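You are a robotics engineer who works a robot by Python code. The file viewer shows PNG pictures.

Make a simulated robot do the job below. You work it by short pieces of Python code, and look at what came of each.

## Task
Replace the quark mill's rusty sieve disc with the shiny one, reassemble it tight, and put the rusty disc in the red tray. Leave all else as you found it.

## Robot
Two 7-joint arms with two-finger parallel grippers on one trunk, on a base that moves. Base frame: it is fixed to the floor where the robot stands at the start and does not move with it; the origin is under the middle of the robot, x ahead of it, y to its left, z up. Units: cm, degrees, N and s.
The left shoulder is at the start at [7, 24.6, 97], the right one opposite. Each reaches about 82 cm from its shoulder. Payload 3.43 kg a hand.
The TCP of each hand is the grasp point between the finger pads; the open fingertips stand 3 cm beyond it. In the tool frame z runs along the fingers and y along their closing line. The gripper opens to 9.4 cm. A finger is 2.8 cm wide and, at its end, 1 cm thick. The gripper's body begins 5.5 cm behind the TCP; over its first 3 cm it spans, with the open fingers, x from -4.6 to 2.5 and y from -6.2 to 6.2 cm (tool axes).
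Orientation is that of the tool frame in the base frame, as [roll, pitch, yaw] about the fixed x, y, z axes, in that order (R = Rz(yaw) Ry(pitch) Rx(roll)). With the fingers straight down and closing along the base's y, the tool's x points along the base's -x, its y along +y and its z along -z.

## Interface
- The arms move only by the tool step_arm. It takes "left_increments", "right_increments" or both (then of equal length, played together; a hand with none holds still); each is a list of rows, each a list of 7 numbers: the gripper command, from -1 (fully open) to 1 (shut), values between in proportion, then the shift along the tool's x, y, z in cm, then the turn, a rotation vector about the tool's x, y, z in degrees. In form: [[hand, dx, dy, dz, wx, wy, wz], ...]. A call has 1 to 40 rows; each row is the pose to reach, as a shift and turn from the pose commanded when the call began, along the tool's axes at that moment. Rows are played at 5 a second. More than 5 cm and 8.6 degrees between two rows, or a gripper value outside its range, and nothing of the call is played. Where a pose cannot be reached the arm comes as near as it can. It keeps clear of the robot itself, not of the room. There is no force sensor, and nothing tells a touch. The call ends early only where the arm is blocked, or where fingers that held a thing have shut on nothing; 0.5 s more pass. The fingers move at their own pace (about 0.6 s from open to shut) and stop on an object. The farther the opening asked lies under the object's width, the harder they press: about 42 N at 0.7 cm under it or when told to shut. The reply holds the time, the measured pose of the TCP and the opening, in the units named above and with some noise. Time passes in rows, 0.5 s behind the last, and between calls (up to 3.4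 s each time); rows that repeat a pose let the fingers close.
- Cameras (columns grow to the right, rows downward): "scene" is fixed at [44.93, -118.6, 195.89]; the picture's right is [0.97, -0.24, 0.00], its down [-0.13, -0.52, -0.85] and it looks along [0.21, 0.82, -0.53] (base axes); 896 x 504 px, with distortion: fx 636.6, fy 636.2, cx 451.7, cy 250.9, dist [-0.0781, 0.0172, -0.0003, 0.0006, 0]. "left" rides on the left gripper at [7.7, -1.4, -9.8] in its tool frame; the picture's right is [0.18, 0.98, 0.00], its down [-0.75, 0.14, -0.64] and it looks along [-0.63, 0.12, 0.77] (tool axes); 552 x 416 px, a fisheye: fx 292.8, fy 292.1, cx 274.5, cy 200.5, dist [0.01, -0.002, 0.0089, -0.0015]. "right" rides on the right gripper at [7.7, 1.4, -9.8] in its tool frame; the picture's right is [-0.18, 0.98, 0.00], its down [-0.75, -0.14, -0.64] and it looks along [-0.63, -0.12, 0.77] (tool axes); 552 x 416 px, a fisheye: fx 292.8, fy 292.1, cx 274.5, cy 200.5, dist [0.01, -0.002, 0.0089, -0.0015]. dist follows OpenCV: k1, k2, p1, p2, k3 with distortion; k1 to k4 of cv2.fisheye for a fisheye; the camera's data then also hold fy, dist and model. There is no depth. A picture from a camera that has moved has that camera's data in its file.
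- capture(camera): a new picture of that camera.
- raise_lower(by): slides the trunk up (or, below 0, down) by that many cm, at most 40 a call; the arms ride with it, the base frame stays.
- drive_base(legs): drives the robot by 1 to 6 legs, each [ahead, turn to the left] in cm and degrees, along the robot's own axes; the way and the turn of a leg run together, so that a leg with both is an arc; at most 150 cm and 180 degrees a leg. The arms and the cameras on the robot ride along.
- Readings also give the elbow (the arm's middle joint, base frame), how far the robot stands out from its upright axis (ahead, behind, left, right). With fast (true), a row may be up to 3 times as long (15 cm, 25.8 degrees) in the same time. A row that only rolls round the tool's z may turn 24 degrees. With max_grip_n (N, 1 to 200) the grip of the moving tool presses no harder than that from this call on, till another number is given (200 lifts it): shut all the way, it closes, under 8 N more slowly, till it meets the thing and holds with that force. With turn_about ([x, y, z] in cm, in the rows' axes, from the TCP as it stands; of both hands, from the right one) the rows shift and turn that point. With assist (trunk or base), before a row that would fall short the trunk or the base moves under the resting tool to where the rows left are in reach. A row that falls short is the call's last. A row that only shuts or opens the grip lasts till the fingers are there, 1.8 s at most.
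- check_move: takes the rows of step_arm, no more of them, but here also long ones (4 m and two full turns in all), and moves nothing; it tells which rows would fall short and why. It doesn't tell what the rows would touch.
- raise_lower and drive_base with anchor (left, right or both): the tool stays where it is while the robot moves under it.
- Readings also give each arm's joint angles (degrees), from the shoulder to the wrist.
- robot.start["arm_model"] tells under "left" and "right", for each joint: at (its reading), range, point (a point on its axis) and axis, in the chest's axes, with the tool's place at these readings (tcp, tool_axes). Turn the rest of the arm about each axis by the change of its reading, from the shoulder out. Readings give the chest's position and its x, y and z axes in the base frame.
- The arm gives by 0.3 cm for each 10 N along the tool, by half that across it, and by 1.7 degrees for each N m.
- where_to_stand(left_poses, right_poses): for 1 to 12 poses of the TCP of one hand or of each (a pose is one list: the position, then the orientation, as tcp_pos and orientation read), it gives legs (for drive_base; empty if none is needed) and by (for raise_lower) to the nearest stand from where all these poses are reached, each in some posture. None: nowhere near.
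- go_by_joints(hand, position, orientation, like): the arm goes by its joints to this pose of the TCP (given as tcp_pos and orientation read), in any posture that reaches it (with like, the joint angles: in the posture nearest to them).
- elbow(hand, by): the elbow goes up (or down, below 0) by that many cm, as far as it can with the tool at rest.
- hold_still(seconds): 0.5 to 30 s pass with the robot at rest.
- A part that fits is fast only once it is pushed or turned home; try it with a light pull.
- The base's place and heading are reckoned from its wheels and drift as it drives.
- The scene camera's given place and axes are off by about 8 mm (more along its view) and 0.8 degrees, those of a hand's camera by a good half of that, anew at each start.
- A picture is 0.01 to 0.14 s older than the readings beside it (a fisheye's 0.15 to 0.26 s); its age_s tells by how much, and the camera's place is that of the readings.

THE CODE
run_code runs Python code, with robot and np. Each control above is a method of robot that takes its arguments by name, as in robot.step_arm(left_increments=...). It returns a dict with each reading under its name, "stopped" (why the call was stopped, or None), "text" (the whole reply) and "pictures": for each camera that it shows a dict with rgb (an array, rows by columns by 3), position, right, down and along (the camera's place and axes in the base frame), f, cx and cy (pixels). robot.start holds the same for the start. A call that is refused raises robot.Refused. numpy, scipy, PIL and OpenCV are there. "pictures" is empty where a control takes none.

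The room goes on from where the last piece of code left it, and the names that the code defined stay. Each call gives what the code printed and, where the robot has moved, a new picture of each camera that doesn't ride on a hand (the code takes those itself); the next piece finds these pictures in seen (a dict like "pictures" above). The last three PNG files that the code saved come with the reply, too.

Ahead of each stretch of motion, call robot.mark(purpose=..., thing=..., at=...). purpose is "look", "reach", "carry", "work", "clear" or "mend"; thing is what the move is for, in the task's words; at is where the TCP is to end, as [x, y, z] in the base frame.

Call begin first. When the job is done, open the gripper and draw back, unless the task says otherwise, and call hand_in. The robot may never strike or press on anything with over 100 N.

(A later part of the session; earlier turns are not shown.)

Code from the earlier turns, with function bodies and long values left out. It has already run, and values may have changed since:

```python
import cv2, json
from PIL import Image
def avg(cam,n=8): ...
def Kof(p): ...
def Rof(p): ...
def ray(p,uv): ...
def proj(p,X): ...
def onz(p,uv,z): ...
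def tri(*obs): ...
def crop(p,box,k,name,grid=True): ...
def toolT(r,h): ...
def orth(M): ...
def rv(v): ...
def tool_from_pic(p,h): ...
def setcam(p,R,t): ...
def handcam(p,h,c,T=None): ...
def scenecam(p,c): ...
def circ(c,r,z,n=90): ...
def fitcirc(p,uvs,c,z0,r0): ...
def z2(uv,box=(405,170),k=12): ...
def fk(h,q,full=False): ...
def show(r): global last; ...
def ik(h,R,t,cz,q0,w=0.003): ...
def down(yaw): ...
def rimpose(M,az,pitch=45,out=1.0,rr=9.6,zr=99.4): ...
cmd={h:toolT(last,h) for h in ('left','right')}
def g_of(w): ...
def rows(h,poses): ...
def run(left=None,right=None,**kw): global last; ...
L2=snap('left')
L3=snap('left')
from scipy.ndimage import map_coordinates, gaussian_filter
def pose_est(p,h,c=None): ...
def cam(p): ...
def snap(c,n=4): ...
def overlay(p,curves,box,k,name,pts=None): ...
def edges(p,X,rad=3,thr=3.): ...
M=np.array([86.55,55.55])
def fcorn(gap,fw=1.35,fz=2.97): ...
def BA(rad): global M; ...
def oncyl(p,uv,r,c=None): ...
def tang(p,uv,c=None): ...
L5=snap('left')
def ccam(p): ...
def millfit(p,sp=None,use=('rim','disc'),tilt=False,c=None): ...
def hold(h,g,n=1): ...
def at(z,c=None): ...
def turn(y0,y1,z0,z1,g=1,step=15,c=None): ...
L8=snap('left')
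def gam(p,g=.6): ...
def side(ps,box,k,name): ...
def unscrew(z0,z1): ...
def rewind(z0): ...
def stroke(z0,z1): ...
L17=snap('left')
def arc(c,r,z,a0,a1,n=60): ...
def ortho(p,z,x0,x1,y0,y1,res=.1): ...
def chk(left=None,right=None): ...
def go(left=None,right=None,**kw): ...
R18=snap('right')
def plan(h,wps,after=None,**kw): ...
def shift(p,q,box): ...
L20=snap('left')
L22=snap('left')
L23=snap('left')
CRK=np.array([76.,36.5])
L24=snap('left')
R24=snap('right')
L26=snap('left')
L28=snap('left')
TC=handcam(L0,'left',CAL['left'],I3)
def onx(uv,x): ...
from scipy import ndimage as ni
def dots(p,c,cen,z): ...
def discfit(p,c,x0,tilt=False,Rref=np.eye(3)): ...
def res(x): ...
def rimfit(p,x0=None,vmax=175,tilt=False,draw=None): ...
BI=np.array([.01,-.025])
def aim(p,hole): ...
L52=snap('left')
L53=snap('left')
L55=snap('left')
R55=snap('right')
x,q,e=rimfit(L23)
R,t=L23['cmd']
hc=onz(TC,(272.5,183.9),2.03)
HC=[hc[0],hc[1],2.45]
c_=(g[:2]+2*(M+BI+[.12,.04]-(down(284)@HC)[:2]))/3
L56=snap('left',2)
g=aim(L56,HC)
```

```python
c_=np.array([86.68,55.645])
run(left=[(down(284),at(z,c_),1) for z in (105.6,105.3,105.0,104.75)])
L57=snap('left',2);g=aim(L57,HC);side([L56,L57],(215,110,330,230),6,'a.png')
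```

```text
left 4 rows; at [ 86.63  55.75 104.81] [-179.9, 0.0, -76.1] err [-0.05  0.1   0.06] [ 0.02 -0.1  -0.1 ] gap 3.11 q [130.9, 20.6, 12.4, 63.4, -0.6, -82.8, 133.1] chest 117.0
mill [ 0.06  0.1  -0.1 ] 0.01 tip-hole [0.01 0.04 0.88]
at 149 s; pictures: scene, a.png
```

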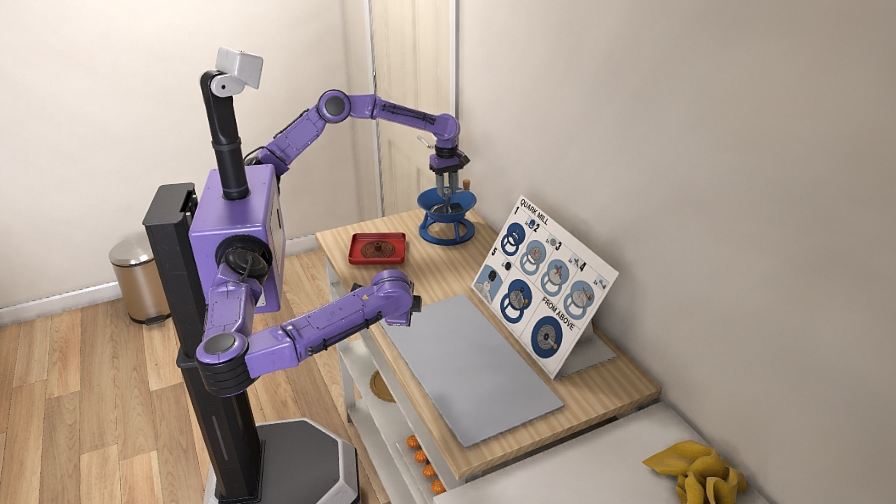

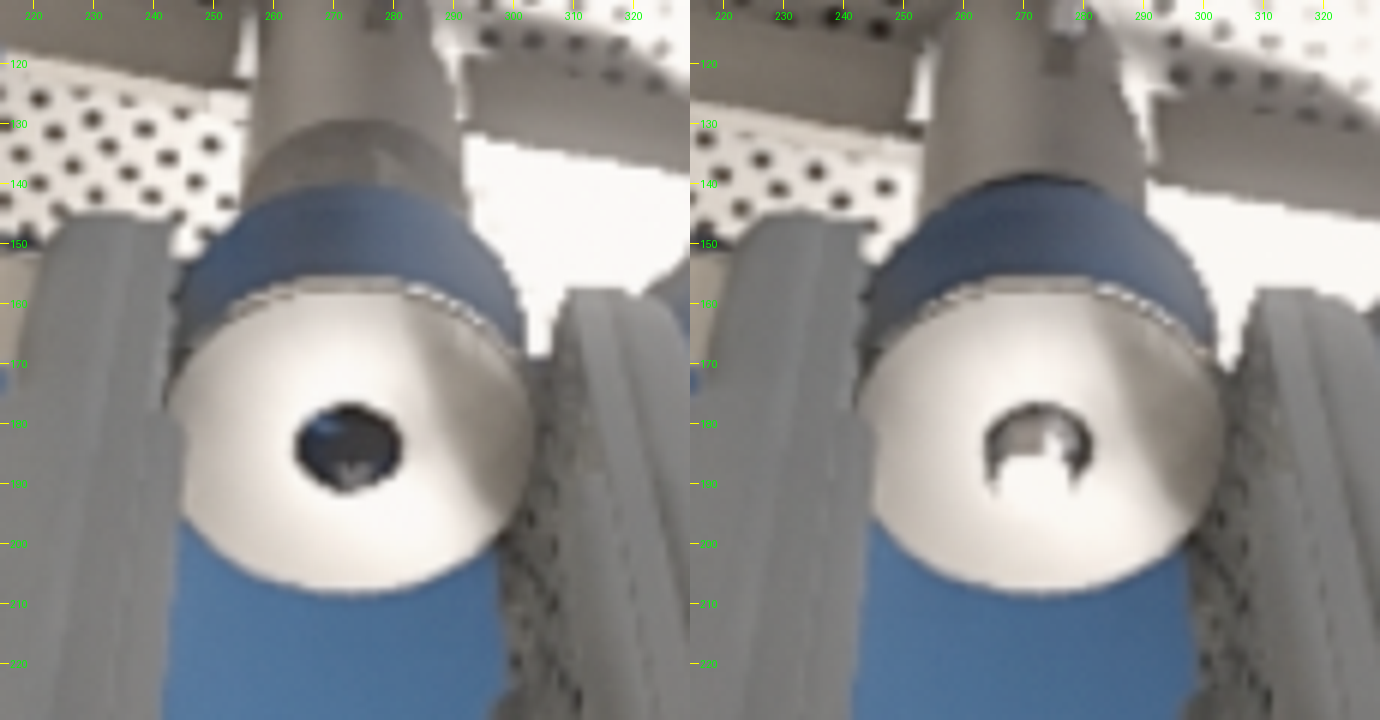

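```python
c_=np.array([86.70,55.66])
robot.mark(purpose='work',thing='quark mill crank',at=[86.7,55.66,103.45])
run(left=[(down(284),at(z,c_),1) for z in (104.45,104.15,103.85,103.6,103.45)])
L58=snap('left');g=aim(L58,HC);side([L23,L58],(100,100,330,230),4,'a.png')
x,q,e=rimfit(L58);print('crank top',tang(q,(272.5,183.9)),cmd['left'][1][2]-x[2]-2.03)
```

```text
left 5 rows; at [ 86.63  55.66 103.99] [-179.5, 0.0, -76.0] err [-0.07  0.    0.54] [ 0.12 -0.49  0.  ] gap 3.11 q [130.4, 20.6, 12.1, 64.0, -1.4, -80.8, 132.4] chest 116.97
mill [ 0.05  0.1  -0.52] 0.011 tip-hole [-0.02  0.03  1.76]
crank top [  0.01 101.85] 101.9372580999876
at 150 s; pictures: scene, a.png
```

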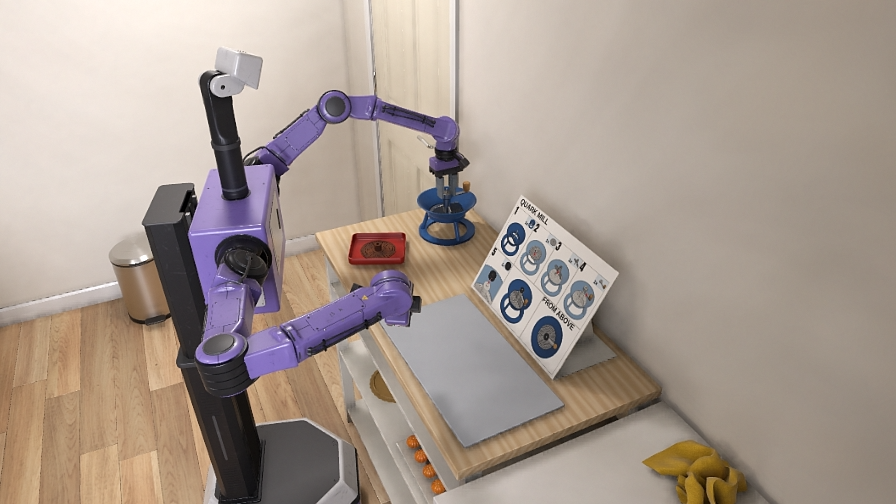

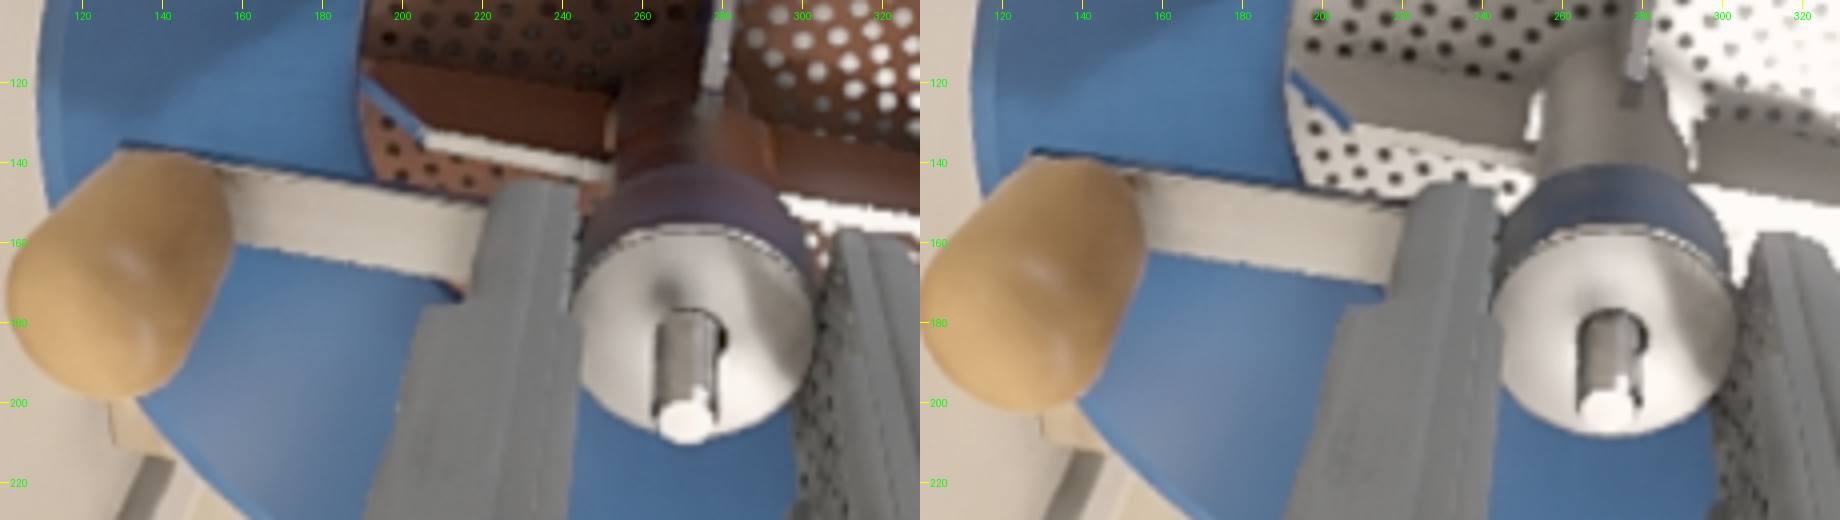

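```python
c_=np.array([86.78,55.68])
run(left=[(down(284),at(103.95,[86.74,55.67]),1),(down(284),at(104.0,c_),1),(down(284),at(103.75,c_),1),(down(284),at(103.5,c_),1)])
L59=snap('left');g=aim(L59,HC);side([L23,L58,L59],(230,130,320,220),6,'a.png')
x,q,e=rimfit(L59);print('crank top',tang(q,(272.5,183.9)),cmd['left'][1][2]-x[2]-2.03)
```

```text
left 4 rows; at [ 86.65  55.67 103.99] [-179.6, 0.0, -76.0] err [-0.13 -0.01  0.49] [ 0.1  -0.39  0.  ] gap 3.11 q [130.1, 20.5, 12.1, 63.6, -1.0, -81.2, 132.4] chest 116.96
mill [ 0.14  0.13 -0.48] 0.002 tip-hole [-0.01  0.03  1.75]
crank top [  0.   101.87] 101.94738943506138
at 151 s; pictures: scene, a.png
```

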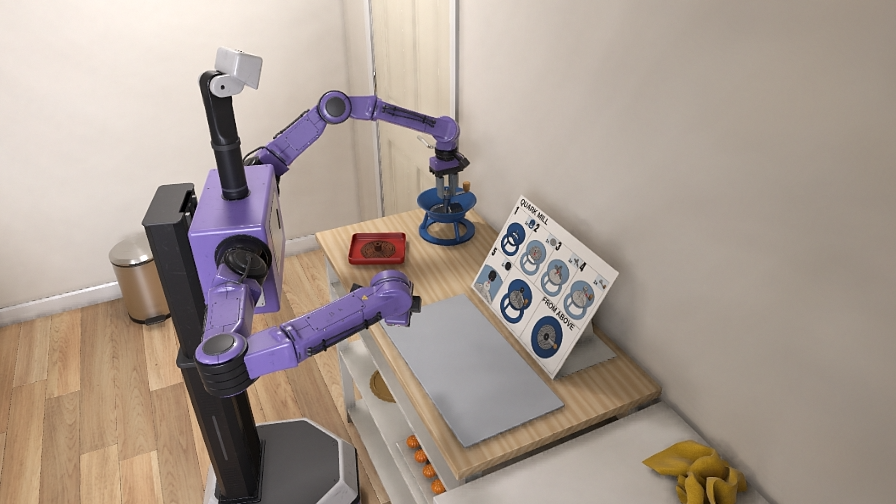

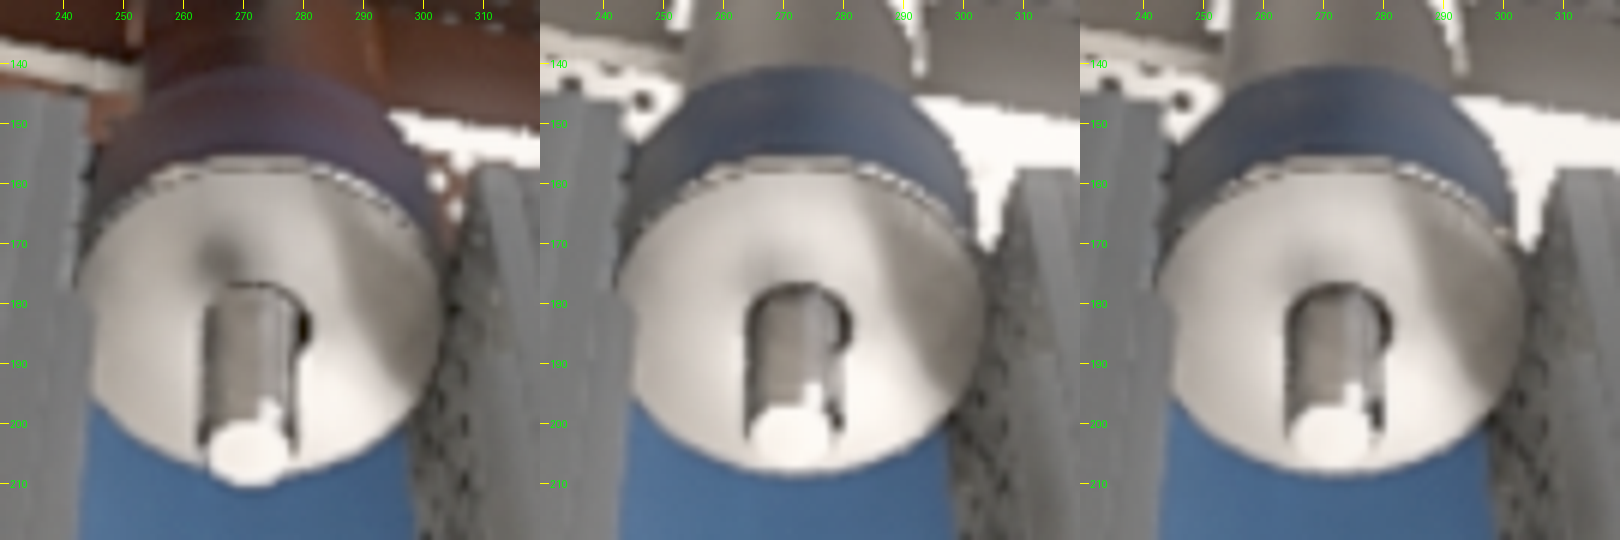

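```python
ims=[]
for P in (L22,L23,L59):
    x,q,e=rimfit(P,tilt=True);print(x,e)
    # view on the vertical plane through the long blades
    a=np.radians(14);u=np.array([np.cos(a),np.sin(a),0]);s=np.arange(-6,8.5,.0125);z=np.arange(104.5,95,-.025)
    S_,Z_=np.meshgrid(s,z);X=np.r_[M,0]+S_.ravel()[:,None]*u;X[:,2]=Z_.ravel()
    uv=proj(q,X).reshape(*S_.shape,2).astype(np.float32);im=cv2.remap(gam(P)['rgb'],uv[...,0],uv[...,1],cv2.INTER_CUBIC)
    for zz in (103.28,101.7,97.8): im[int((104.5-zz)/.025),::4]=(0,255,0)
    ims.append(im)
Image.fromarray(np.vstack(ims)).save('a.png')
for P,uv,f in ((L28,(272.5,214.7),(273,178)),(L52,(269.7,219.6),(270,181.7))):
    x,q,e=rimfit(P);print(tang(q,uv),oncyl(q,f,1.15))
R59=snap('right',8);side([R18,R24,R59],(462,12,512,72),12,'b.png')
```

```text
[ 0.18 -0.07  0.    0.13 -0.17] 0.008
[ 0.17 -0.03 -0.03 -0.14 -0.2 ] 0.002
[ 0.15  0.14 -0.49 -0.44  0.05] 0.001
[  0.05 101.26] [ 87.02  54.47 100.1 ]
[  0.01 101.31] [ 87.08  54.5  100.14]
at 151 s; pictures: a.png, b.png
```

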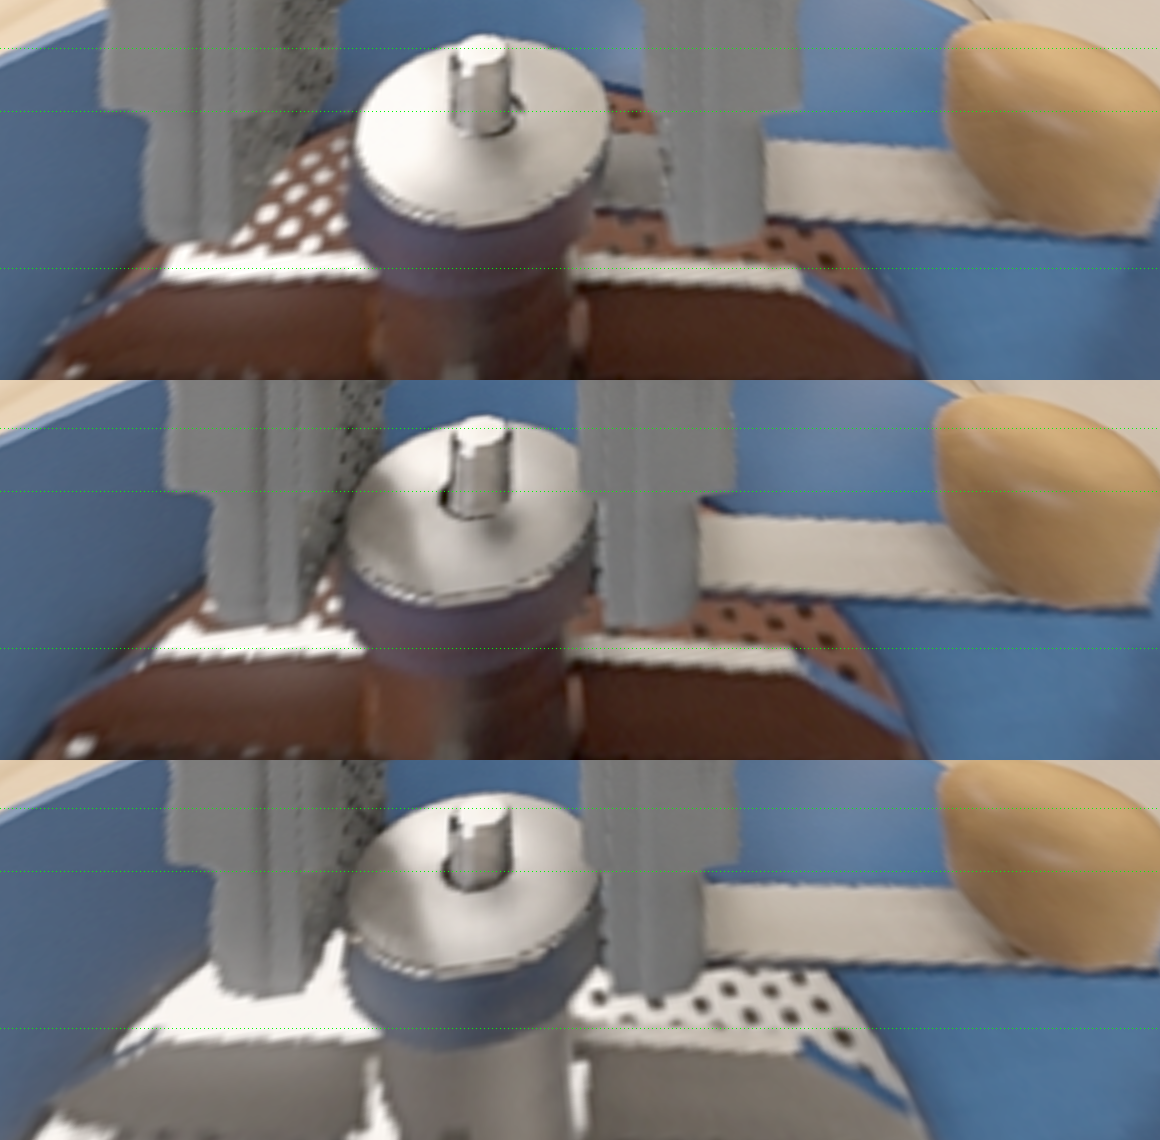

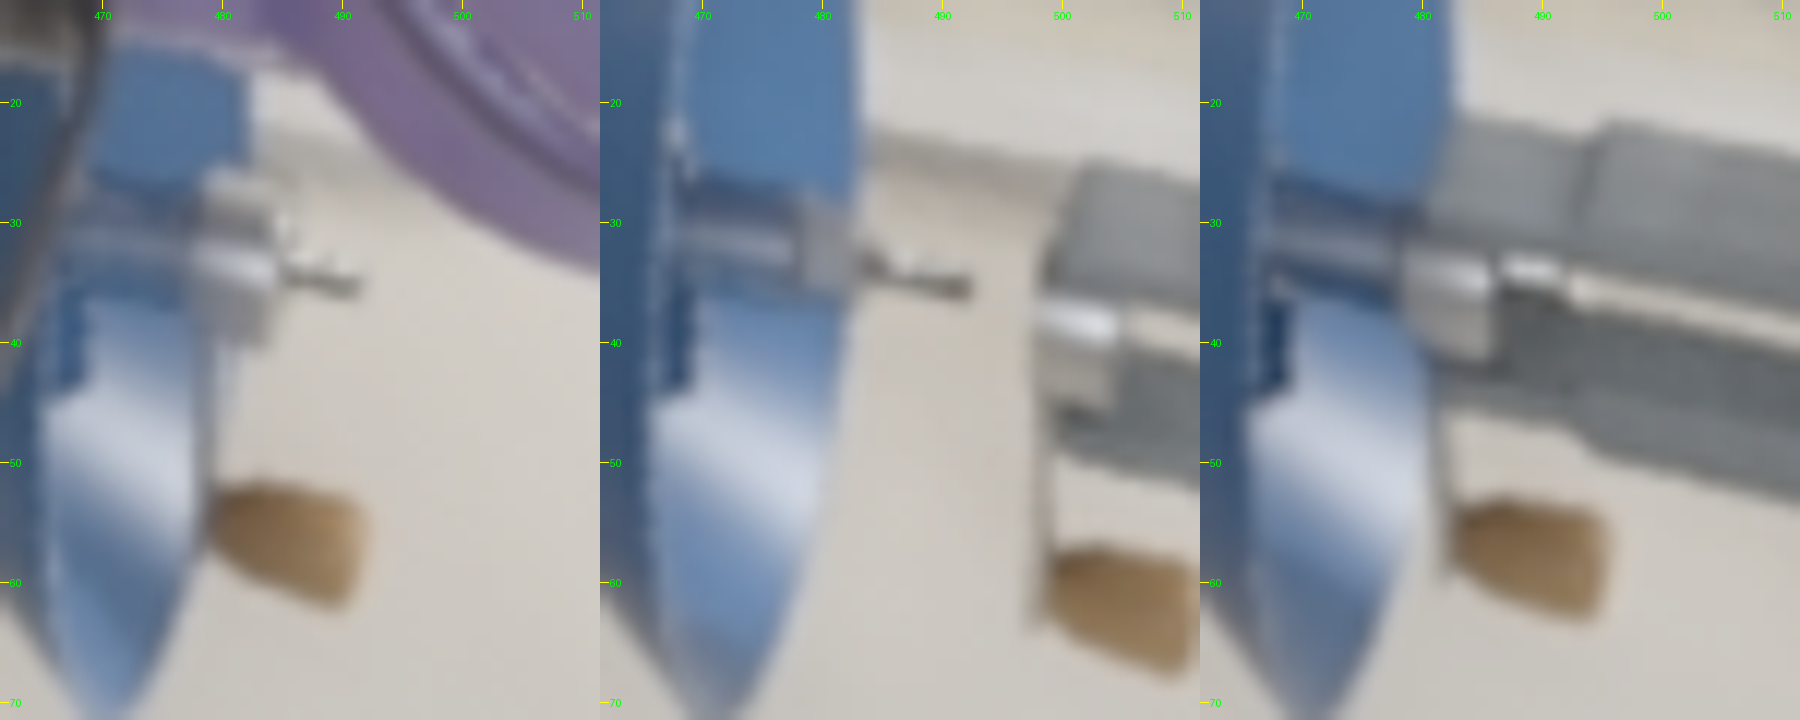

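```python
x,q,e=rimfit(L28);print('thread start',oncyl(q,(272,214.8),.39))
c_=np.array([86.80,55.68])
run(left=[(down(284),at(103.95,c_),1),(down(284),at(104.2,c_),1)])
L60=snap('left');g=aim(L60,HC);side([L59,L60],(245,160,300,215),14,'a.png')
```

```text
thread start [ 86.76  55.19 101.7 ]
left 2 rows; at [ 86.73  55.83 104.25] [-179.8, -0.1, -76.1] err [-0.07  0.15  0.05] [-0.05 -0.22 -0.1 ] gap 3.11 q [130.4, 20.5, 12.0, 63.4, -0.5, -82.0, 132.5] chest 116.95
mill [0.13 0.03 0.08] 0.005 tip-hole [-0.04 -0.06  1.61]
at 152 s; pictures: scene, a.png
```

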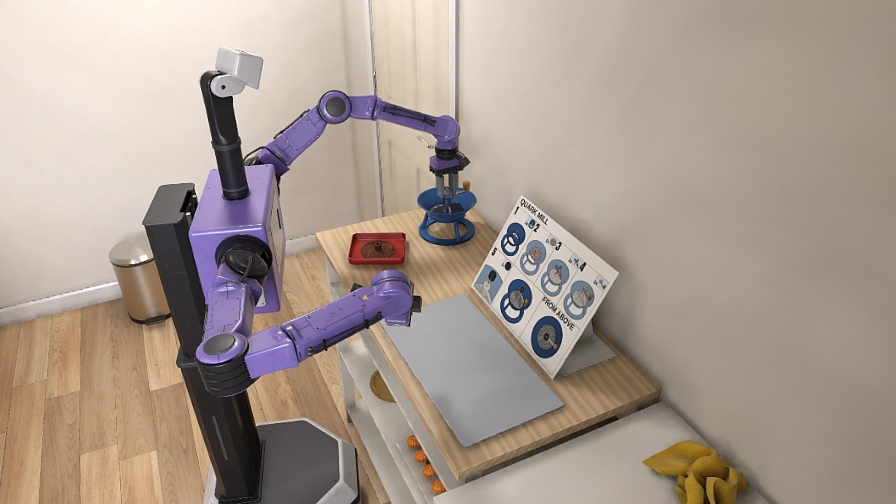

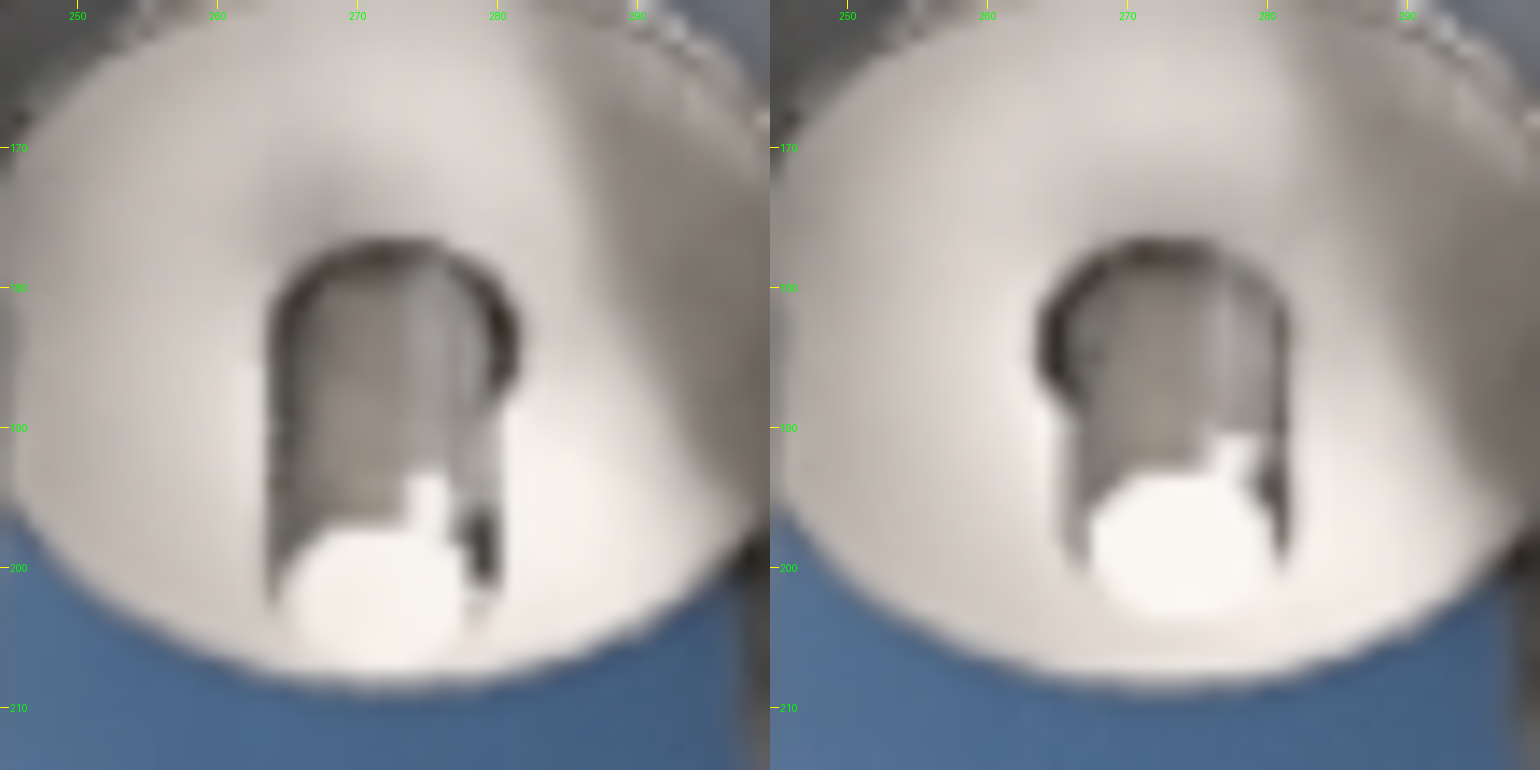

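```python
c_=np.array([86.77,55.66])
run(left=[(down(284),at(z,c_),1) for z in (104.05,103.85,103.65,103.5)])
L61=snap('left');g=aim(L61,HC);side([L59,L61],(245,160,300,215),14,'a.png')
x,q,e=rimfit(L61);print('crank top',tang(q,(272.5,183.9)),cmd['left'][1][2]-x[2]-2.03)
```

```text
left 4 rows; at [ 86.47  55.67 103.99] [-179.5, 0.0, -75.9] err [-0.3   0.01  0.49] [ 0.12 -0.49  0.1 ] gap 3.11 q [130.4, 20.5, 11.8, 63.9, -0.9, -80.9, 132.2] chest 117.01
mill [ 0.19  0.07 -0.47] 0.01 tip-hole [ 0.05 -0.01  1.76]
crank top [  0.05 101.94] 101.94328729925964
at 153 s; pictures: scene, a.png
```

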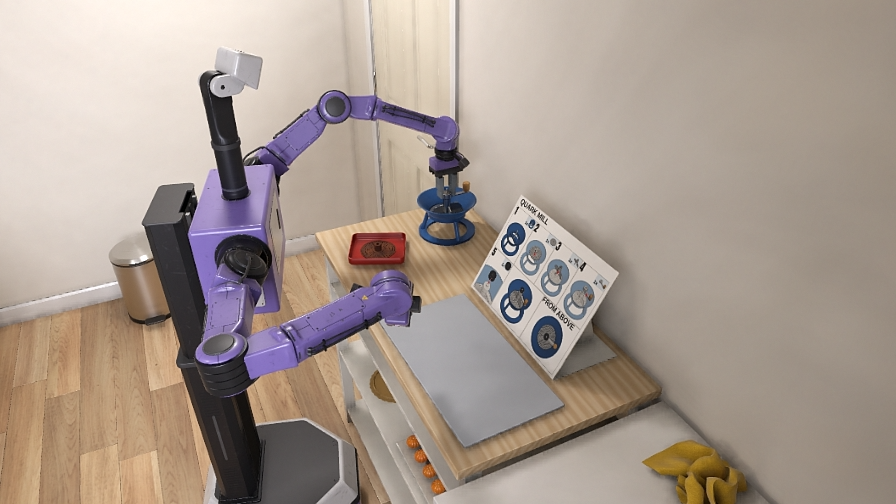

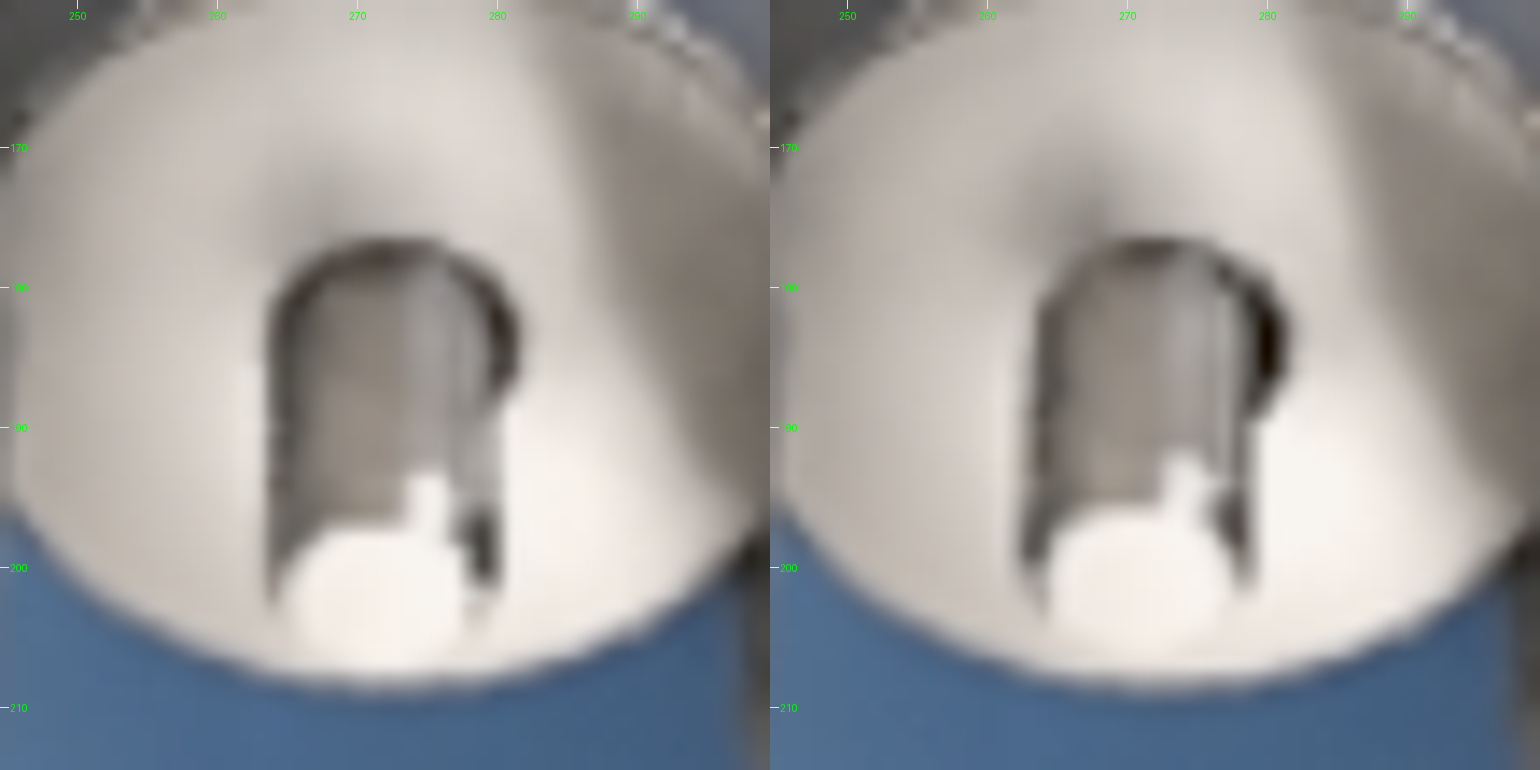

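```python
def prof(q,az,r,zs,da=8):
    o=[]
    for a in np.radians(np.linspace(az-da,az+da,9)):
        uv=proj(q,np.c_[np.full(len(zs),M[0]+r*np.cos(a)),np.full(len(zs),M[1]+r*np.sin(a)),zs])
        o.append(map_coordinates(q['rgb'].astype(float).mean(2),[uv[:,1],uv[:,0]],order=3))
    return np.mean(o,0)
def unwrap(q,az,r=1.5):
    a=np.radians(np.arange(az-85,az+85,.5));z=np.arange(103.5,99.5,-.01);A_,Z_=np.meshgrid(a,z)
    uv=proj(q,np.c_[M[0]+r*np.cos(A_.ravel()),M[1]+r*np.sin(A_.ravel()),Z_.ravel()]).reshape(*A_.shape,2).astype(np.float32)
    im=cv2.remap(gam(q)['rgb'],uv[...,0],uv[...,1],cv2.INTER_CUBIC)
    for zz in (101.7,100.1): im[int((103.5-zz)/.01),::6]=(0,255,0)
    return im
ims=[]
for P in (L2,L3,L5,L8,L22,L23,L59,L61):
    P.setdefault('cmd',P['T']);x,q,e=rimfit(P);d=q['position'][:2]-M;ims.append(unwrap(q,np.degrees(np.arctan2(d[1],d[0]))))
Image.fromarray(np.vstack([np.hstack(ims[:4]),np.hstack(ims[4:])])).save('a.png')
```

```text
at 153 s; pictures: a.png
```

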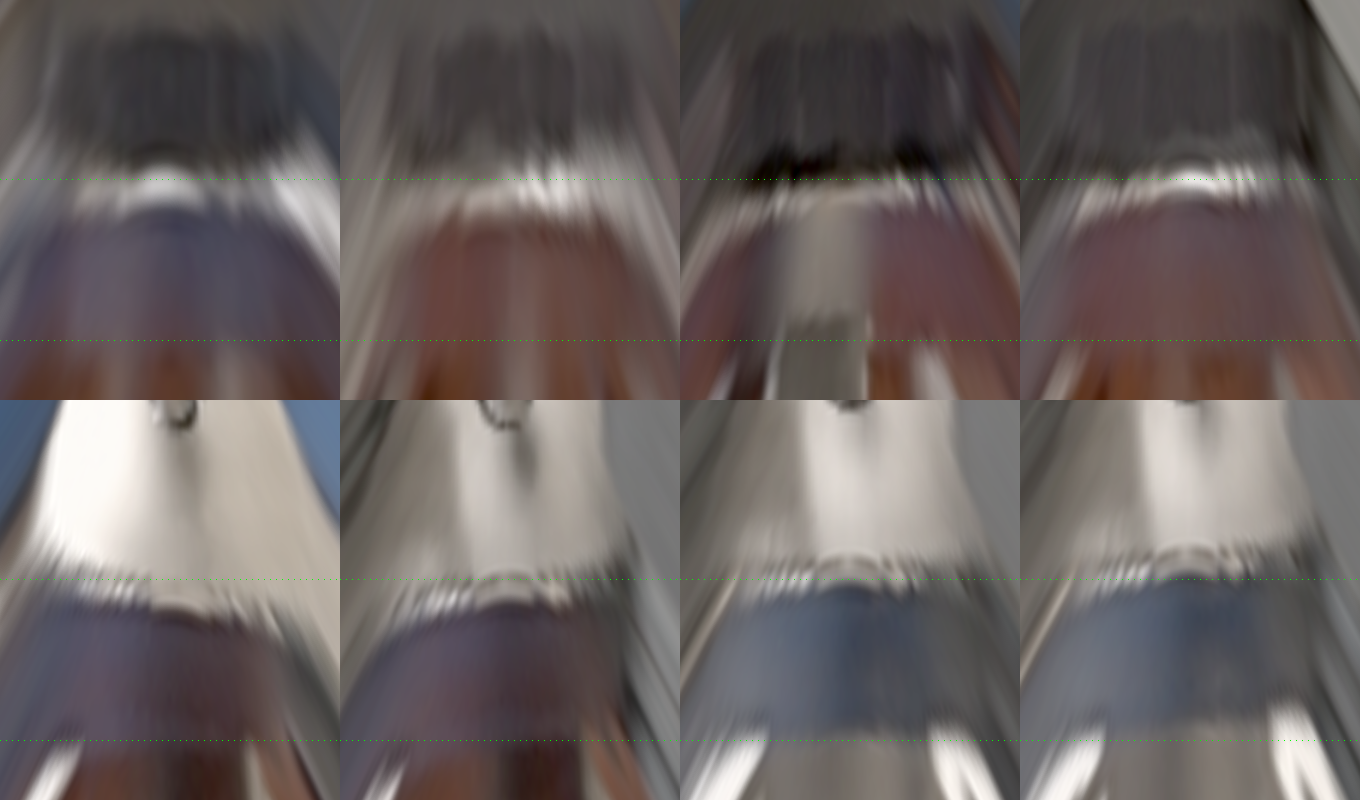

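```python
ys=[287,290,287,284,281,278,281,284]
run(left=[(down(y),at(103.55,[86.78+.07*(i+1)/8,55.67]),1) for i,y in enumerate(ys)])
L62=snap('left');g=aim(L62,HC);side([L61,L62],(245,160,300,215),14,'a.png');side([L61,L62],(170,70,370,230),4,'b.png')
x,q,e=rimfit(L62);print('crank top',tang(q,(272.5,183.9)),cmd['left'][1][2]-x[2]-2.03)
```

```text
left 8 rows; at [ 86.64  55.63 103.49] [-179.7, 0.0, -76.2] err [-0.21 -0.04 -0.06] [ 0.07 -0.29 -0.2 ] gap 3.11 q [129.8, 20.9, 12.5, 63.6, -1.6, -81.0, 132.3] chest 116.98
mill [ 0.18  0.06 -0.06] 0.002 tip-hole [-0.04 -0.03  2.12]
crank top [  0.05 101.55] 101.57572763580346
at 155 s; pictures: scene, a.png, b.png
```

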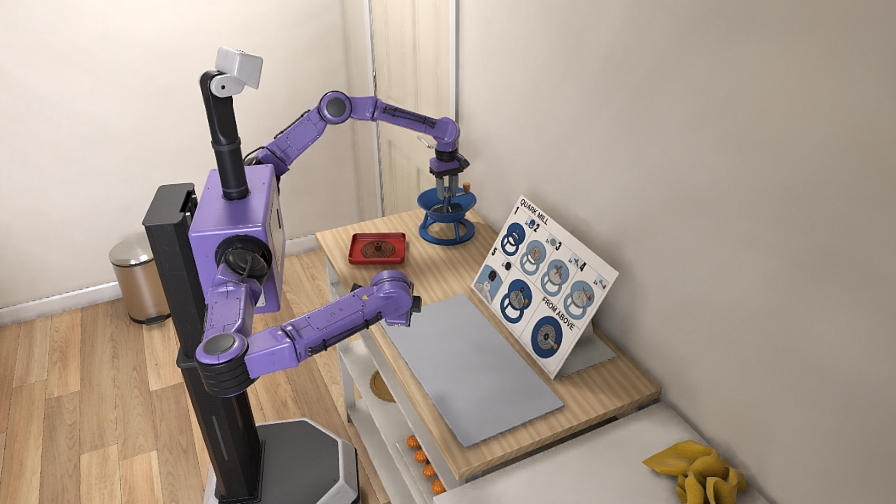

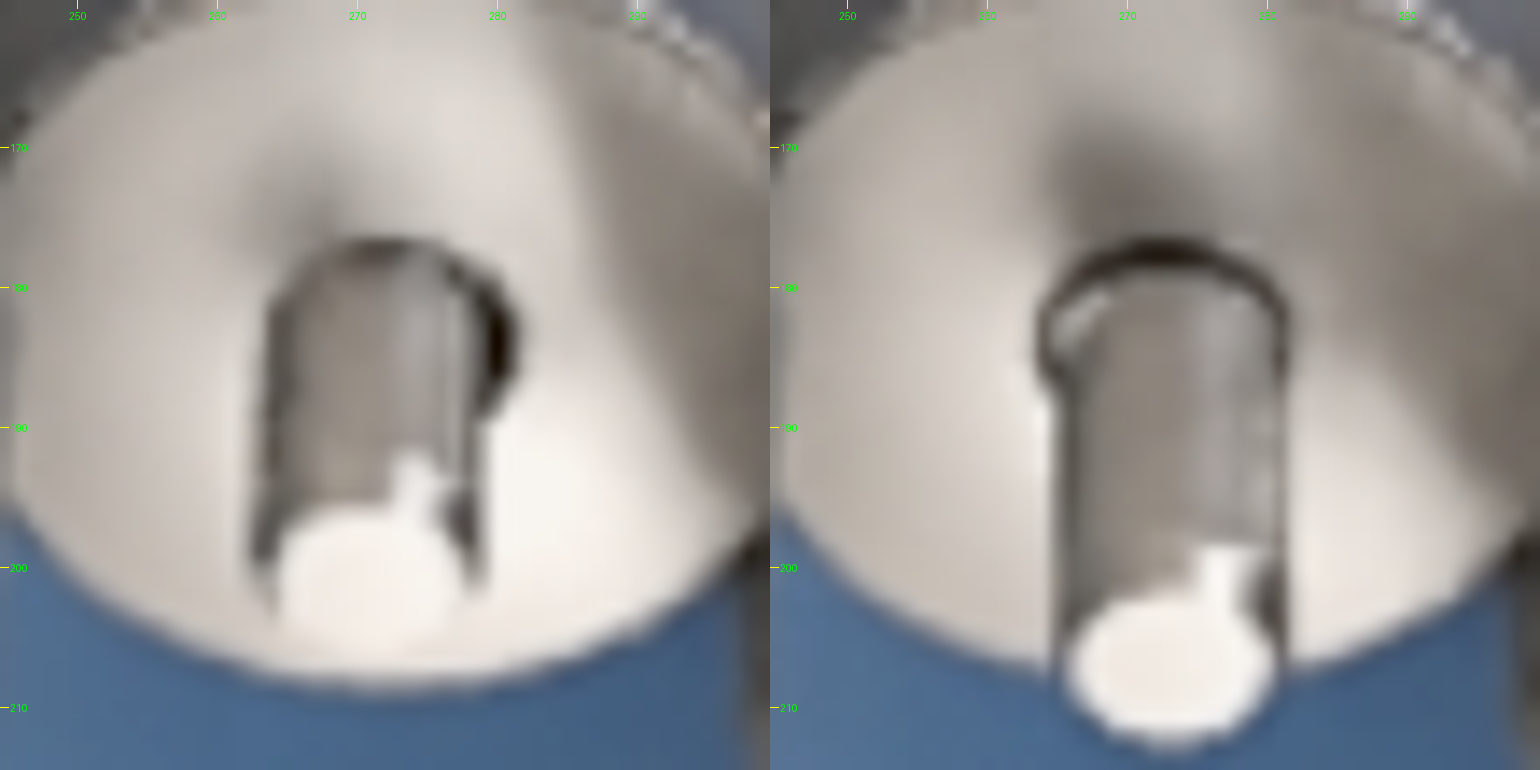

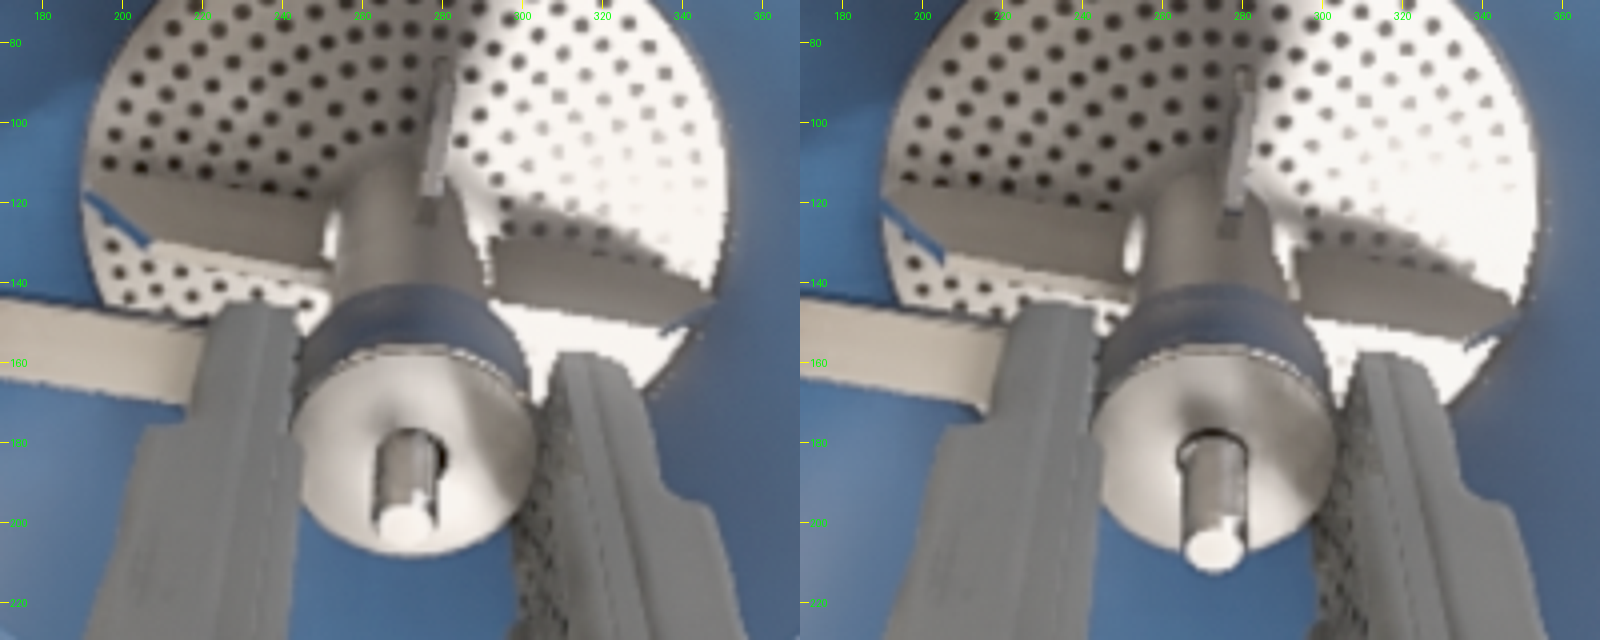

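```python
robot.mark(purpose='clear',thing='quark mill crank',at=[86.8,55.65,108.5])
run(left=hold('left',g_of(4.5)))
L63=snap('left')
robot.mark(purpose='reach',thing='quark mill nut',at=[66,27.1,91.25])
c_=np.array([66.0,27.1])
go(plan('left',[(at(108.3,[86.8,55.65]),None,None,2.5),([77,42,106.5],None),(at(97,c_),None),(at(93.5,c_),None,None,2)]))
L64=snap('left')
side([L22,L63],(100,100,330,230),4,'a.png');crop(L64,(190,90,350,250),5,'b.png')
x,q,e=rimfit(L63);print(x)
```

```text
left 1 rows; at [ 86.74  55.86 103.46] [-179.7, 0.0, -76.2] err [-0.11  0.19 -0.09] [ 0.07 -0.29 -0.2 ] gap 4.51 q [129.7, 20.9, 12.5, 63.6, -1.6, -80.9, 132.3] chest 116.98
left 17 rows; at [66.1  27.2  93.22] [-179.8, 0.0, -76.2] err [ 0.1   0.1  -0.28] [ 0.05 -0.19 -0.2 ] gap 4.51 q [143.7, -11.8, 26.1, 107.9, -1.2, -40.6, 155.7] chest 116.96
[ 0.17 -0.01  0.02]
at 159 s; pictures: scene, a.png, b.png
```

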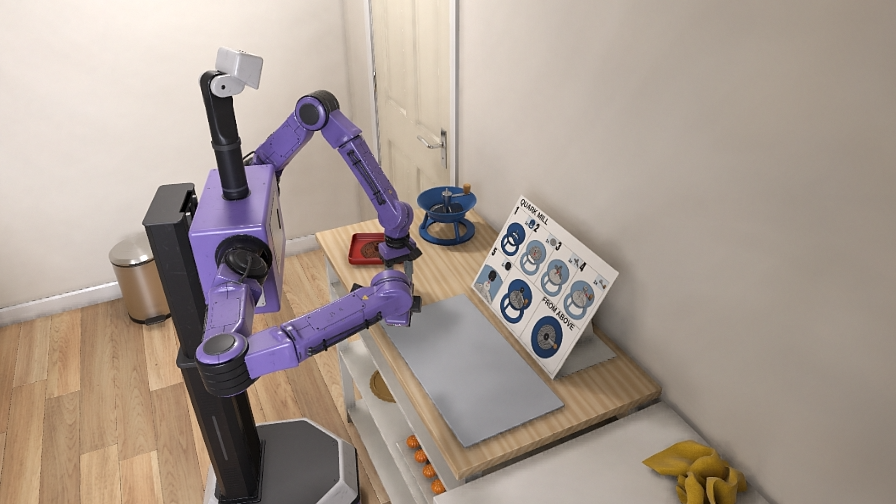

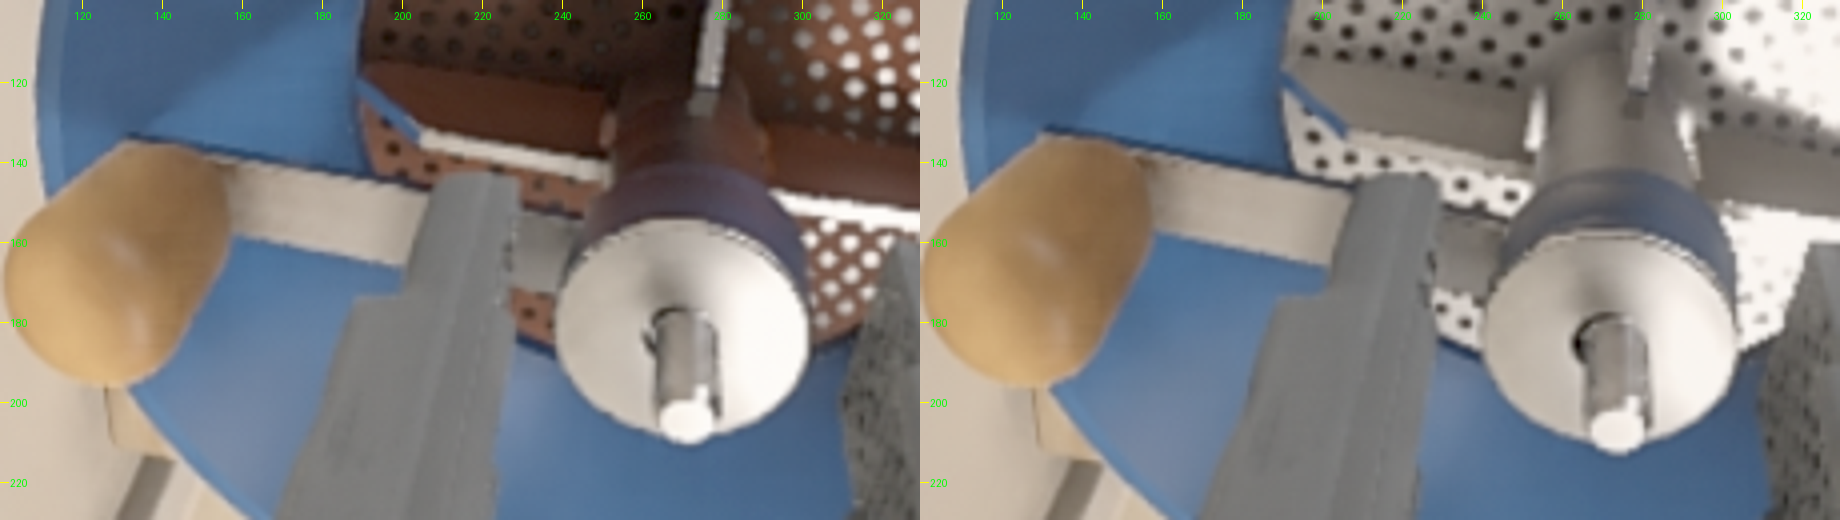

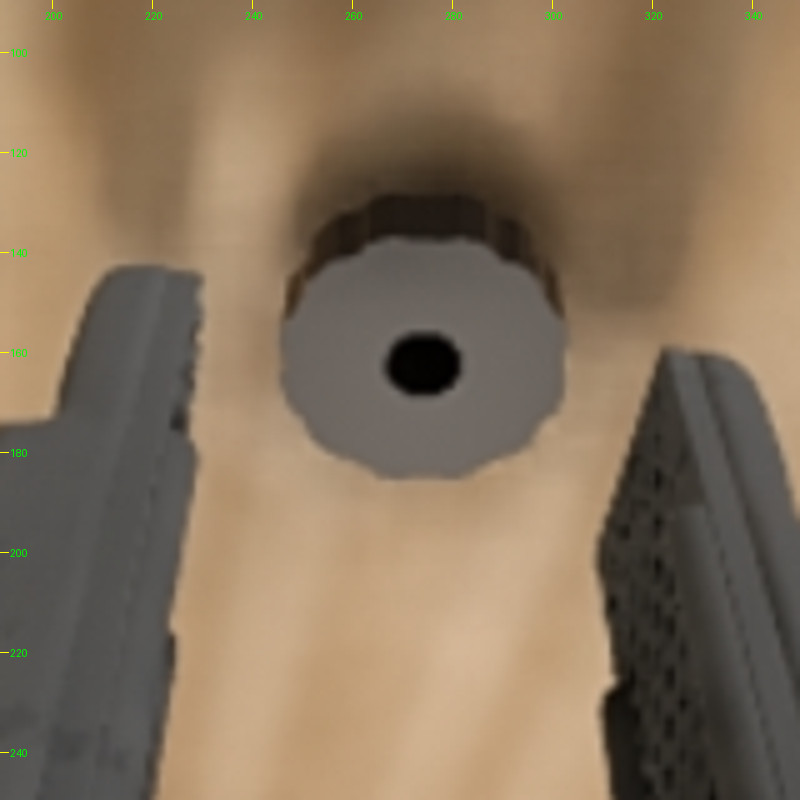

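```python
def nutfit(p,uv):
    # hole centre and apparent size of the nut's top give its place in the tool frame
    g=p['rgb'].astype(float).mean(2);u,v=int(uv[0]),int(uv[1]);w=g[v-11:v+12,u-13:u+14];hi=np.median(np.r_[w[0],w[-1]]);lo=w.min()
    cy,cx=ni.center_of_mass(np.clip(((lo+.5*(hi-lo))-w)/(.2*(hi-lo))+.5,0,1));return np.array([u-13+cx,v-11+cy])
print(onz(ccam(L64),nutfit(L64,(274,162)),89.55),nutfit(L17,(272,189)),onz(TC,nutfit(L17,(272,189)),1.72))
c_=np.array([65.9,27.08])
run(left=plan('left',[(at(91.28,c_),None,None,1.0)],blend=1.5))
L65=snap('left');h=nutfit(L65,(272,188));print(h,onz(TC,h,1.72));side([L20,L65],(220,130,325,225),7,'a.png')
```

```text
[65.91 26.97 89.55] [272.04 188.69] [-0.    0.    1.72]
left 4 rows; at [65.95 27.21 91.22] [-179.7, 0.1, -76.2] err [ 0.05  0.13 -0.06] [ 0.17 -0.27 -0.2 ] gap 4.51 q [140.9, -13.5, 25.0, 107.7, -1.9, -37.1, 154.6] chest 116.96
[271.93 184.47] [ 0.24 -0.05  1.72]
at 160 s; pictures: scene, a.png
```

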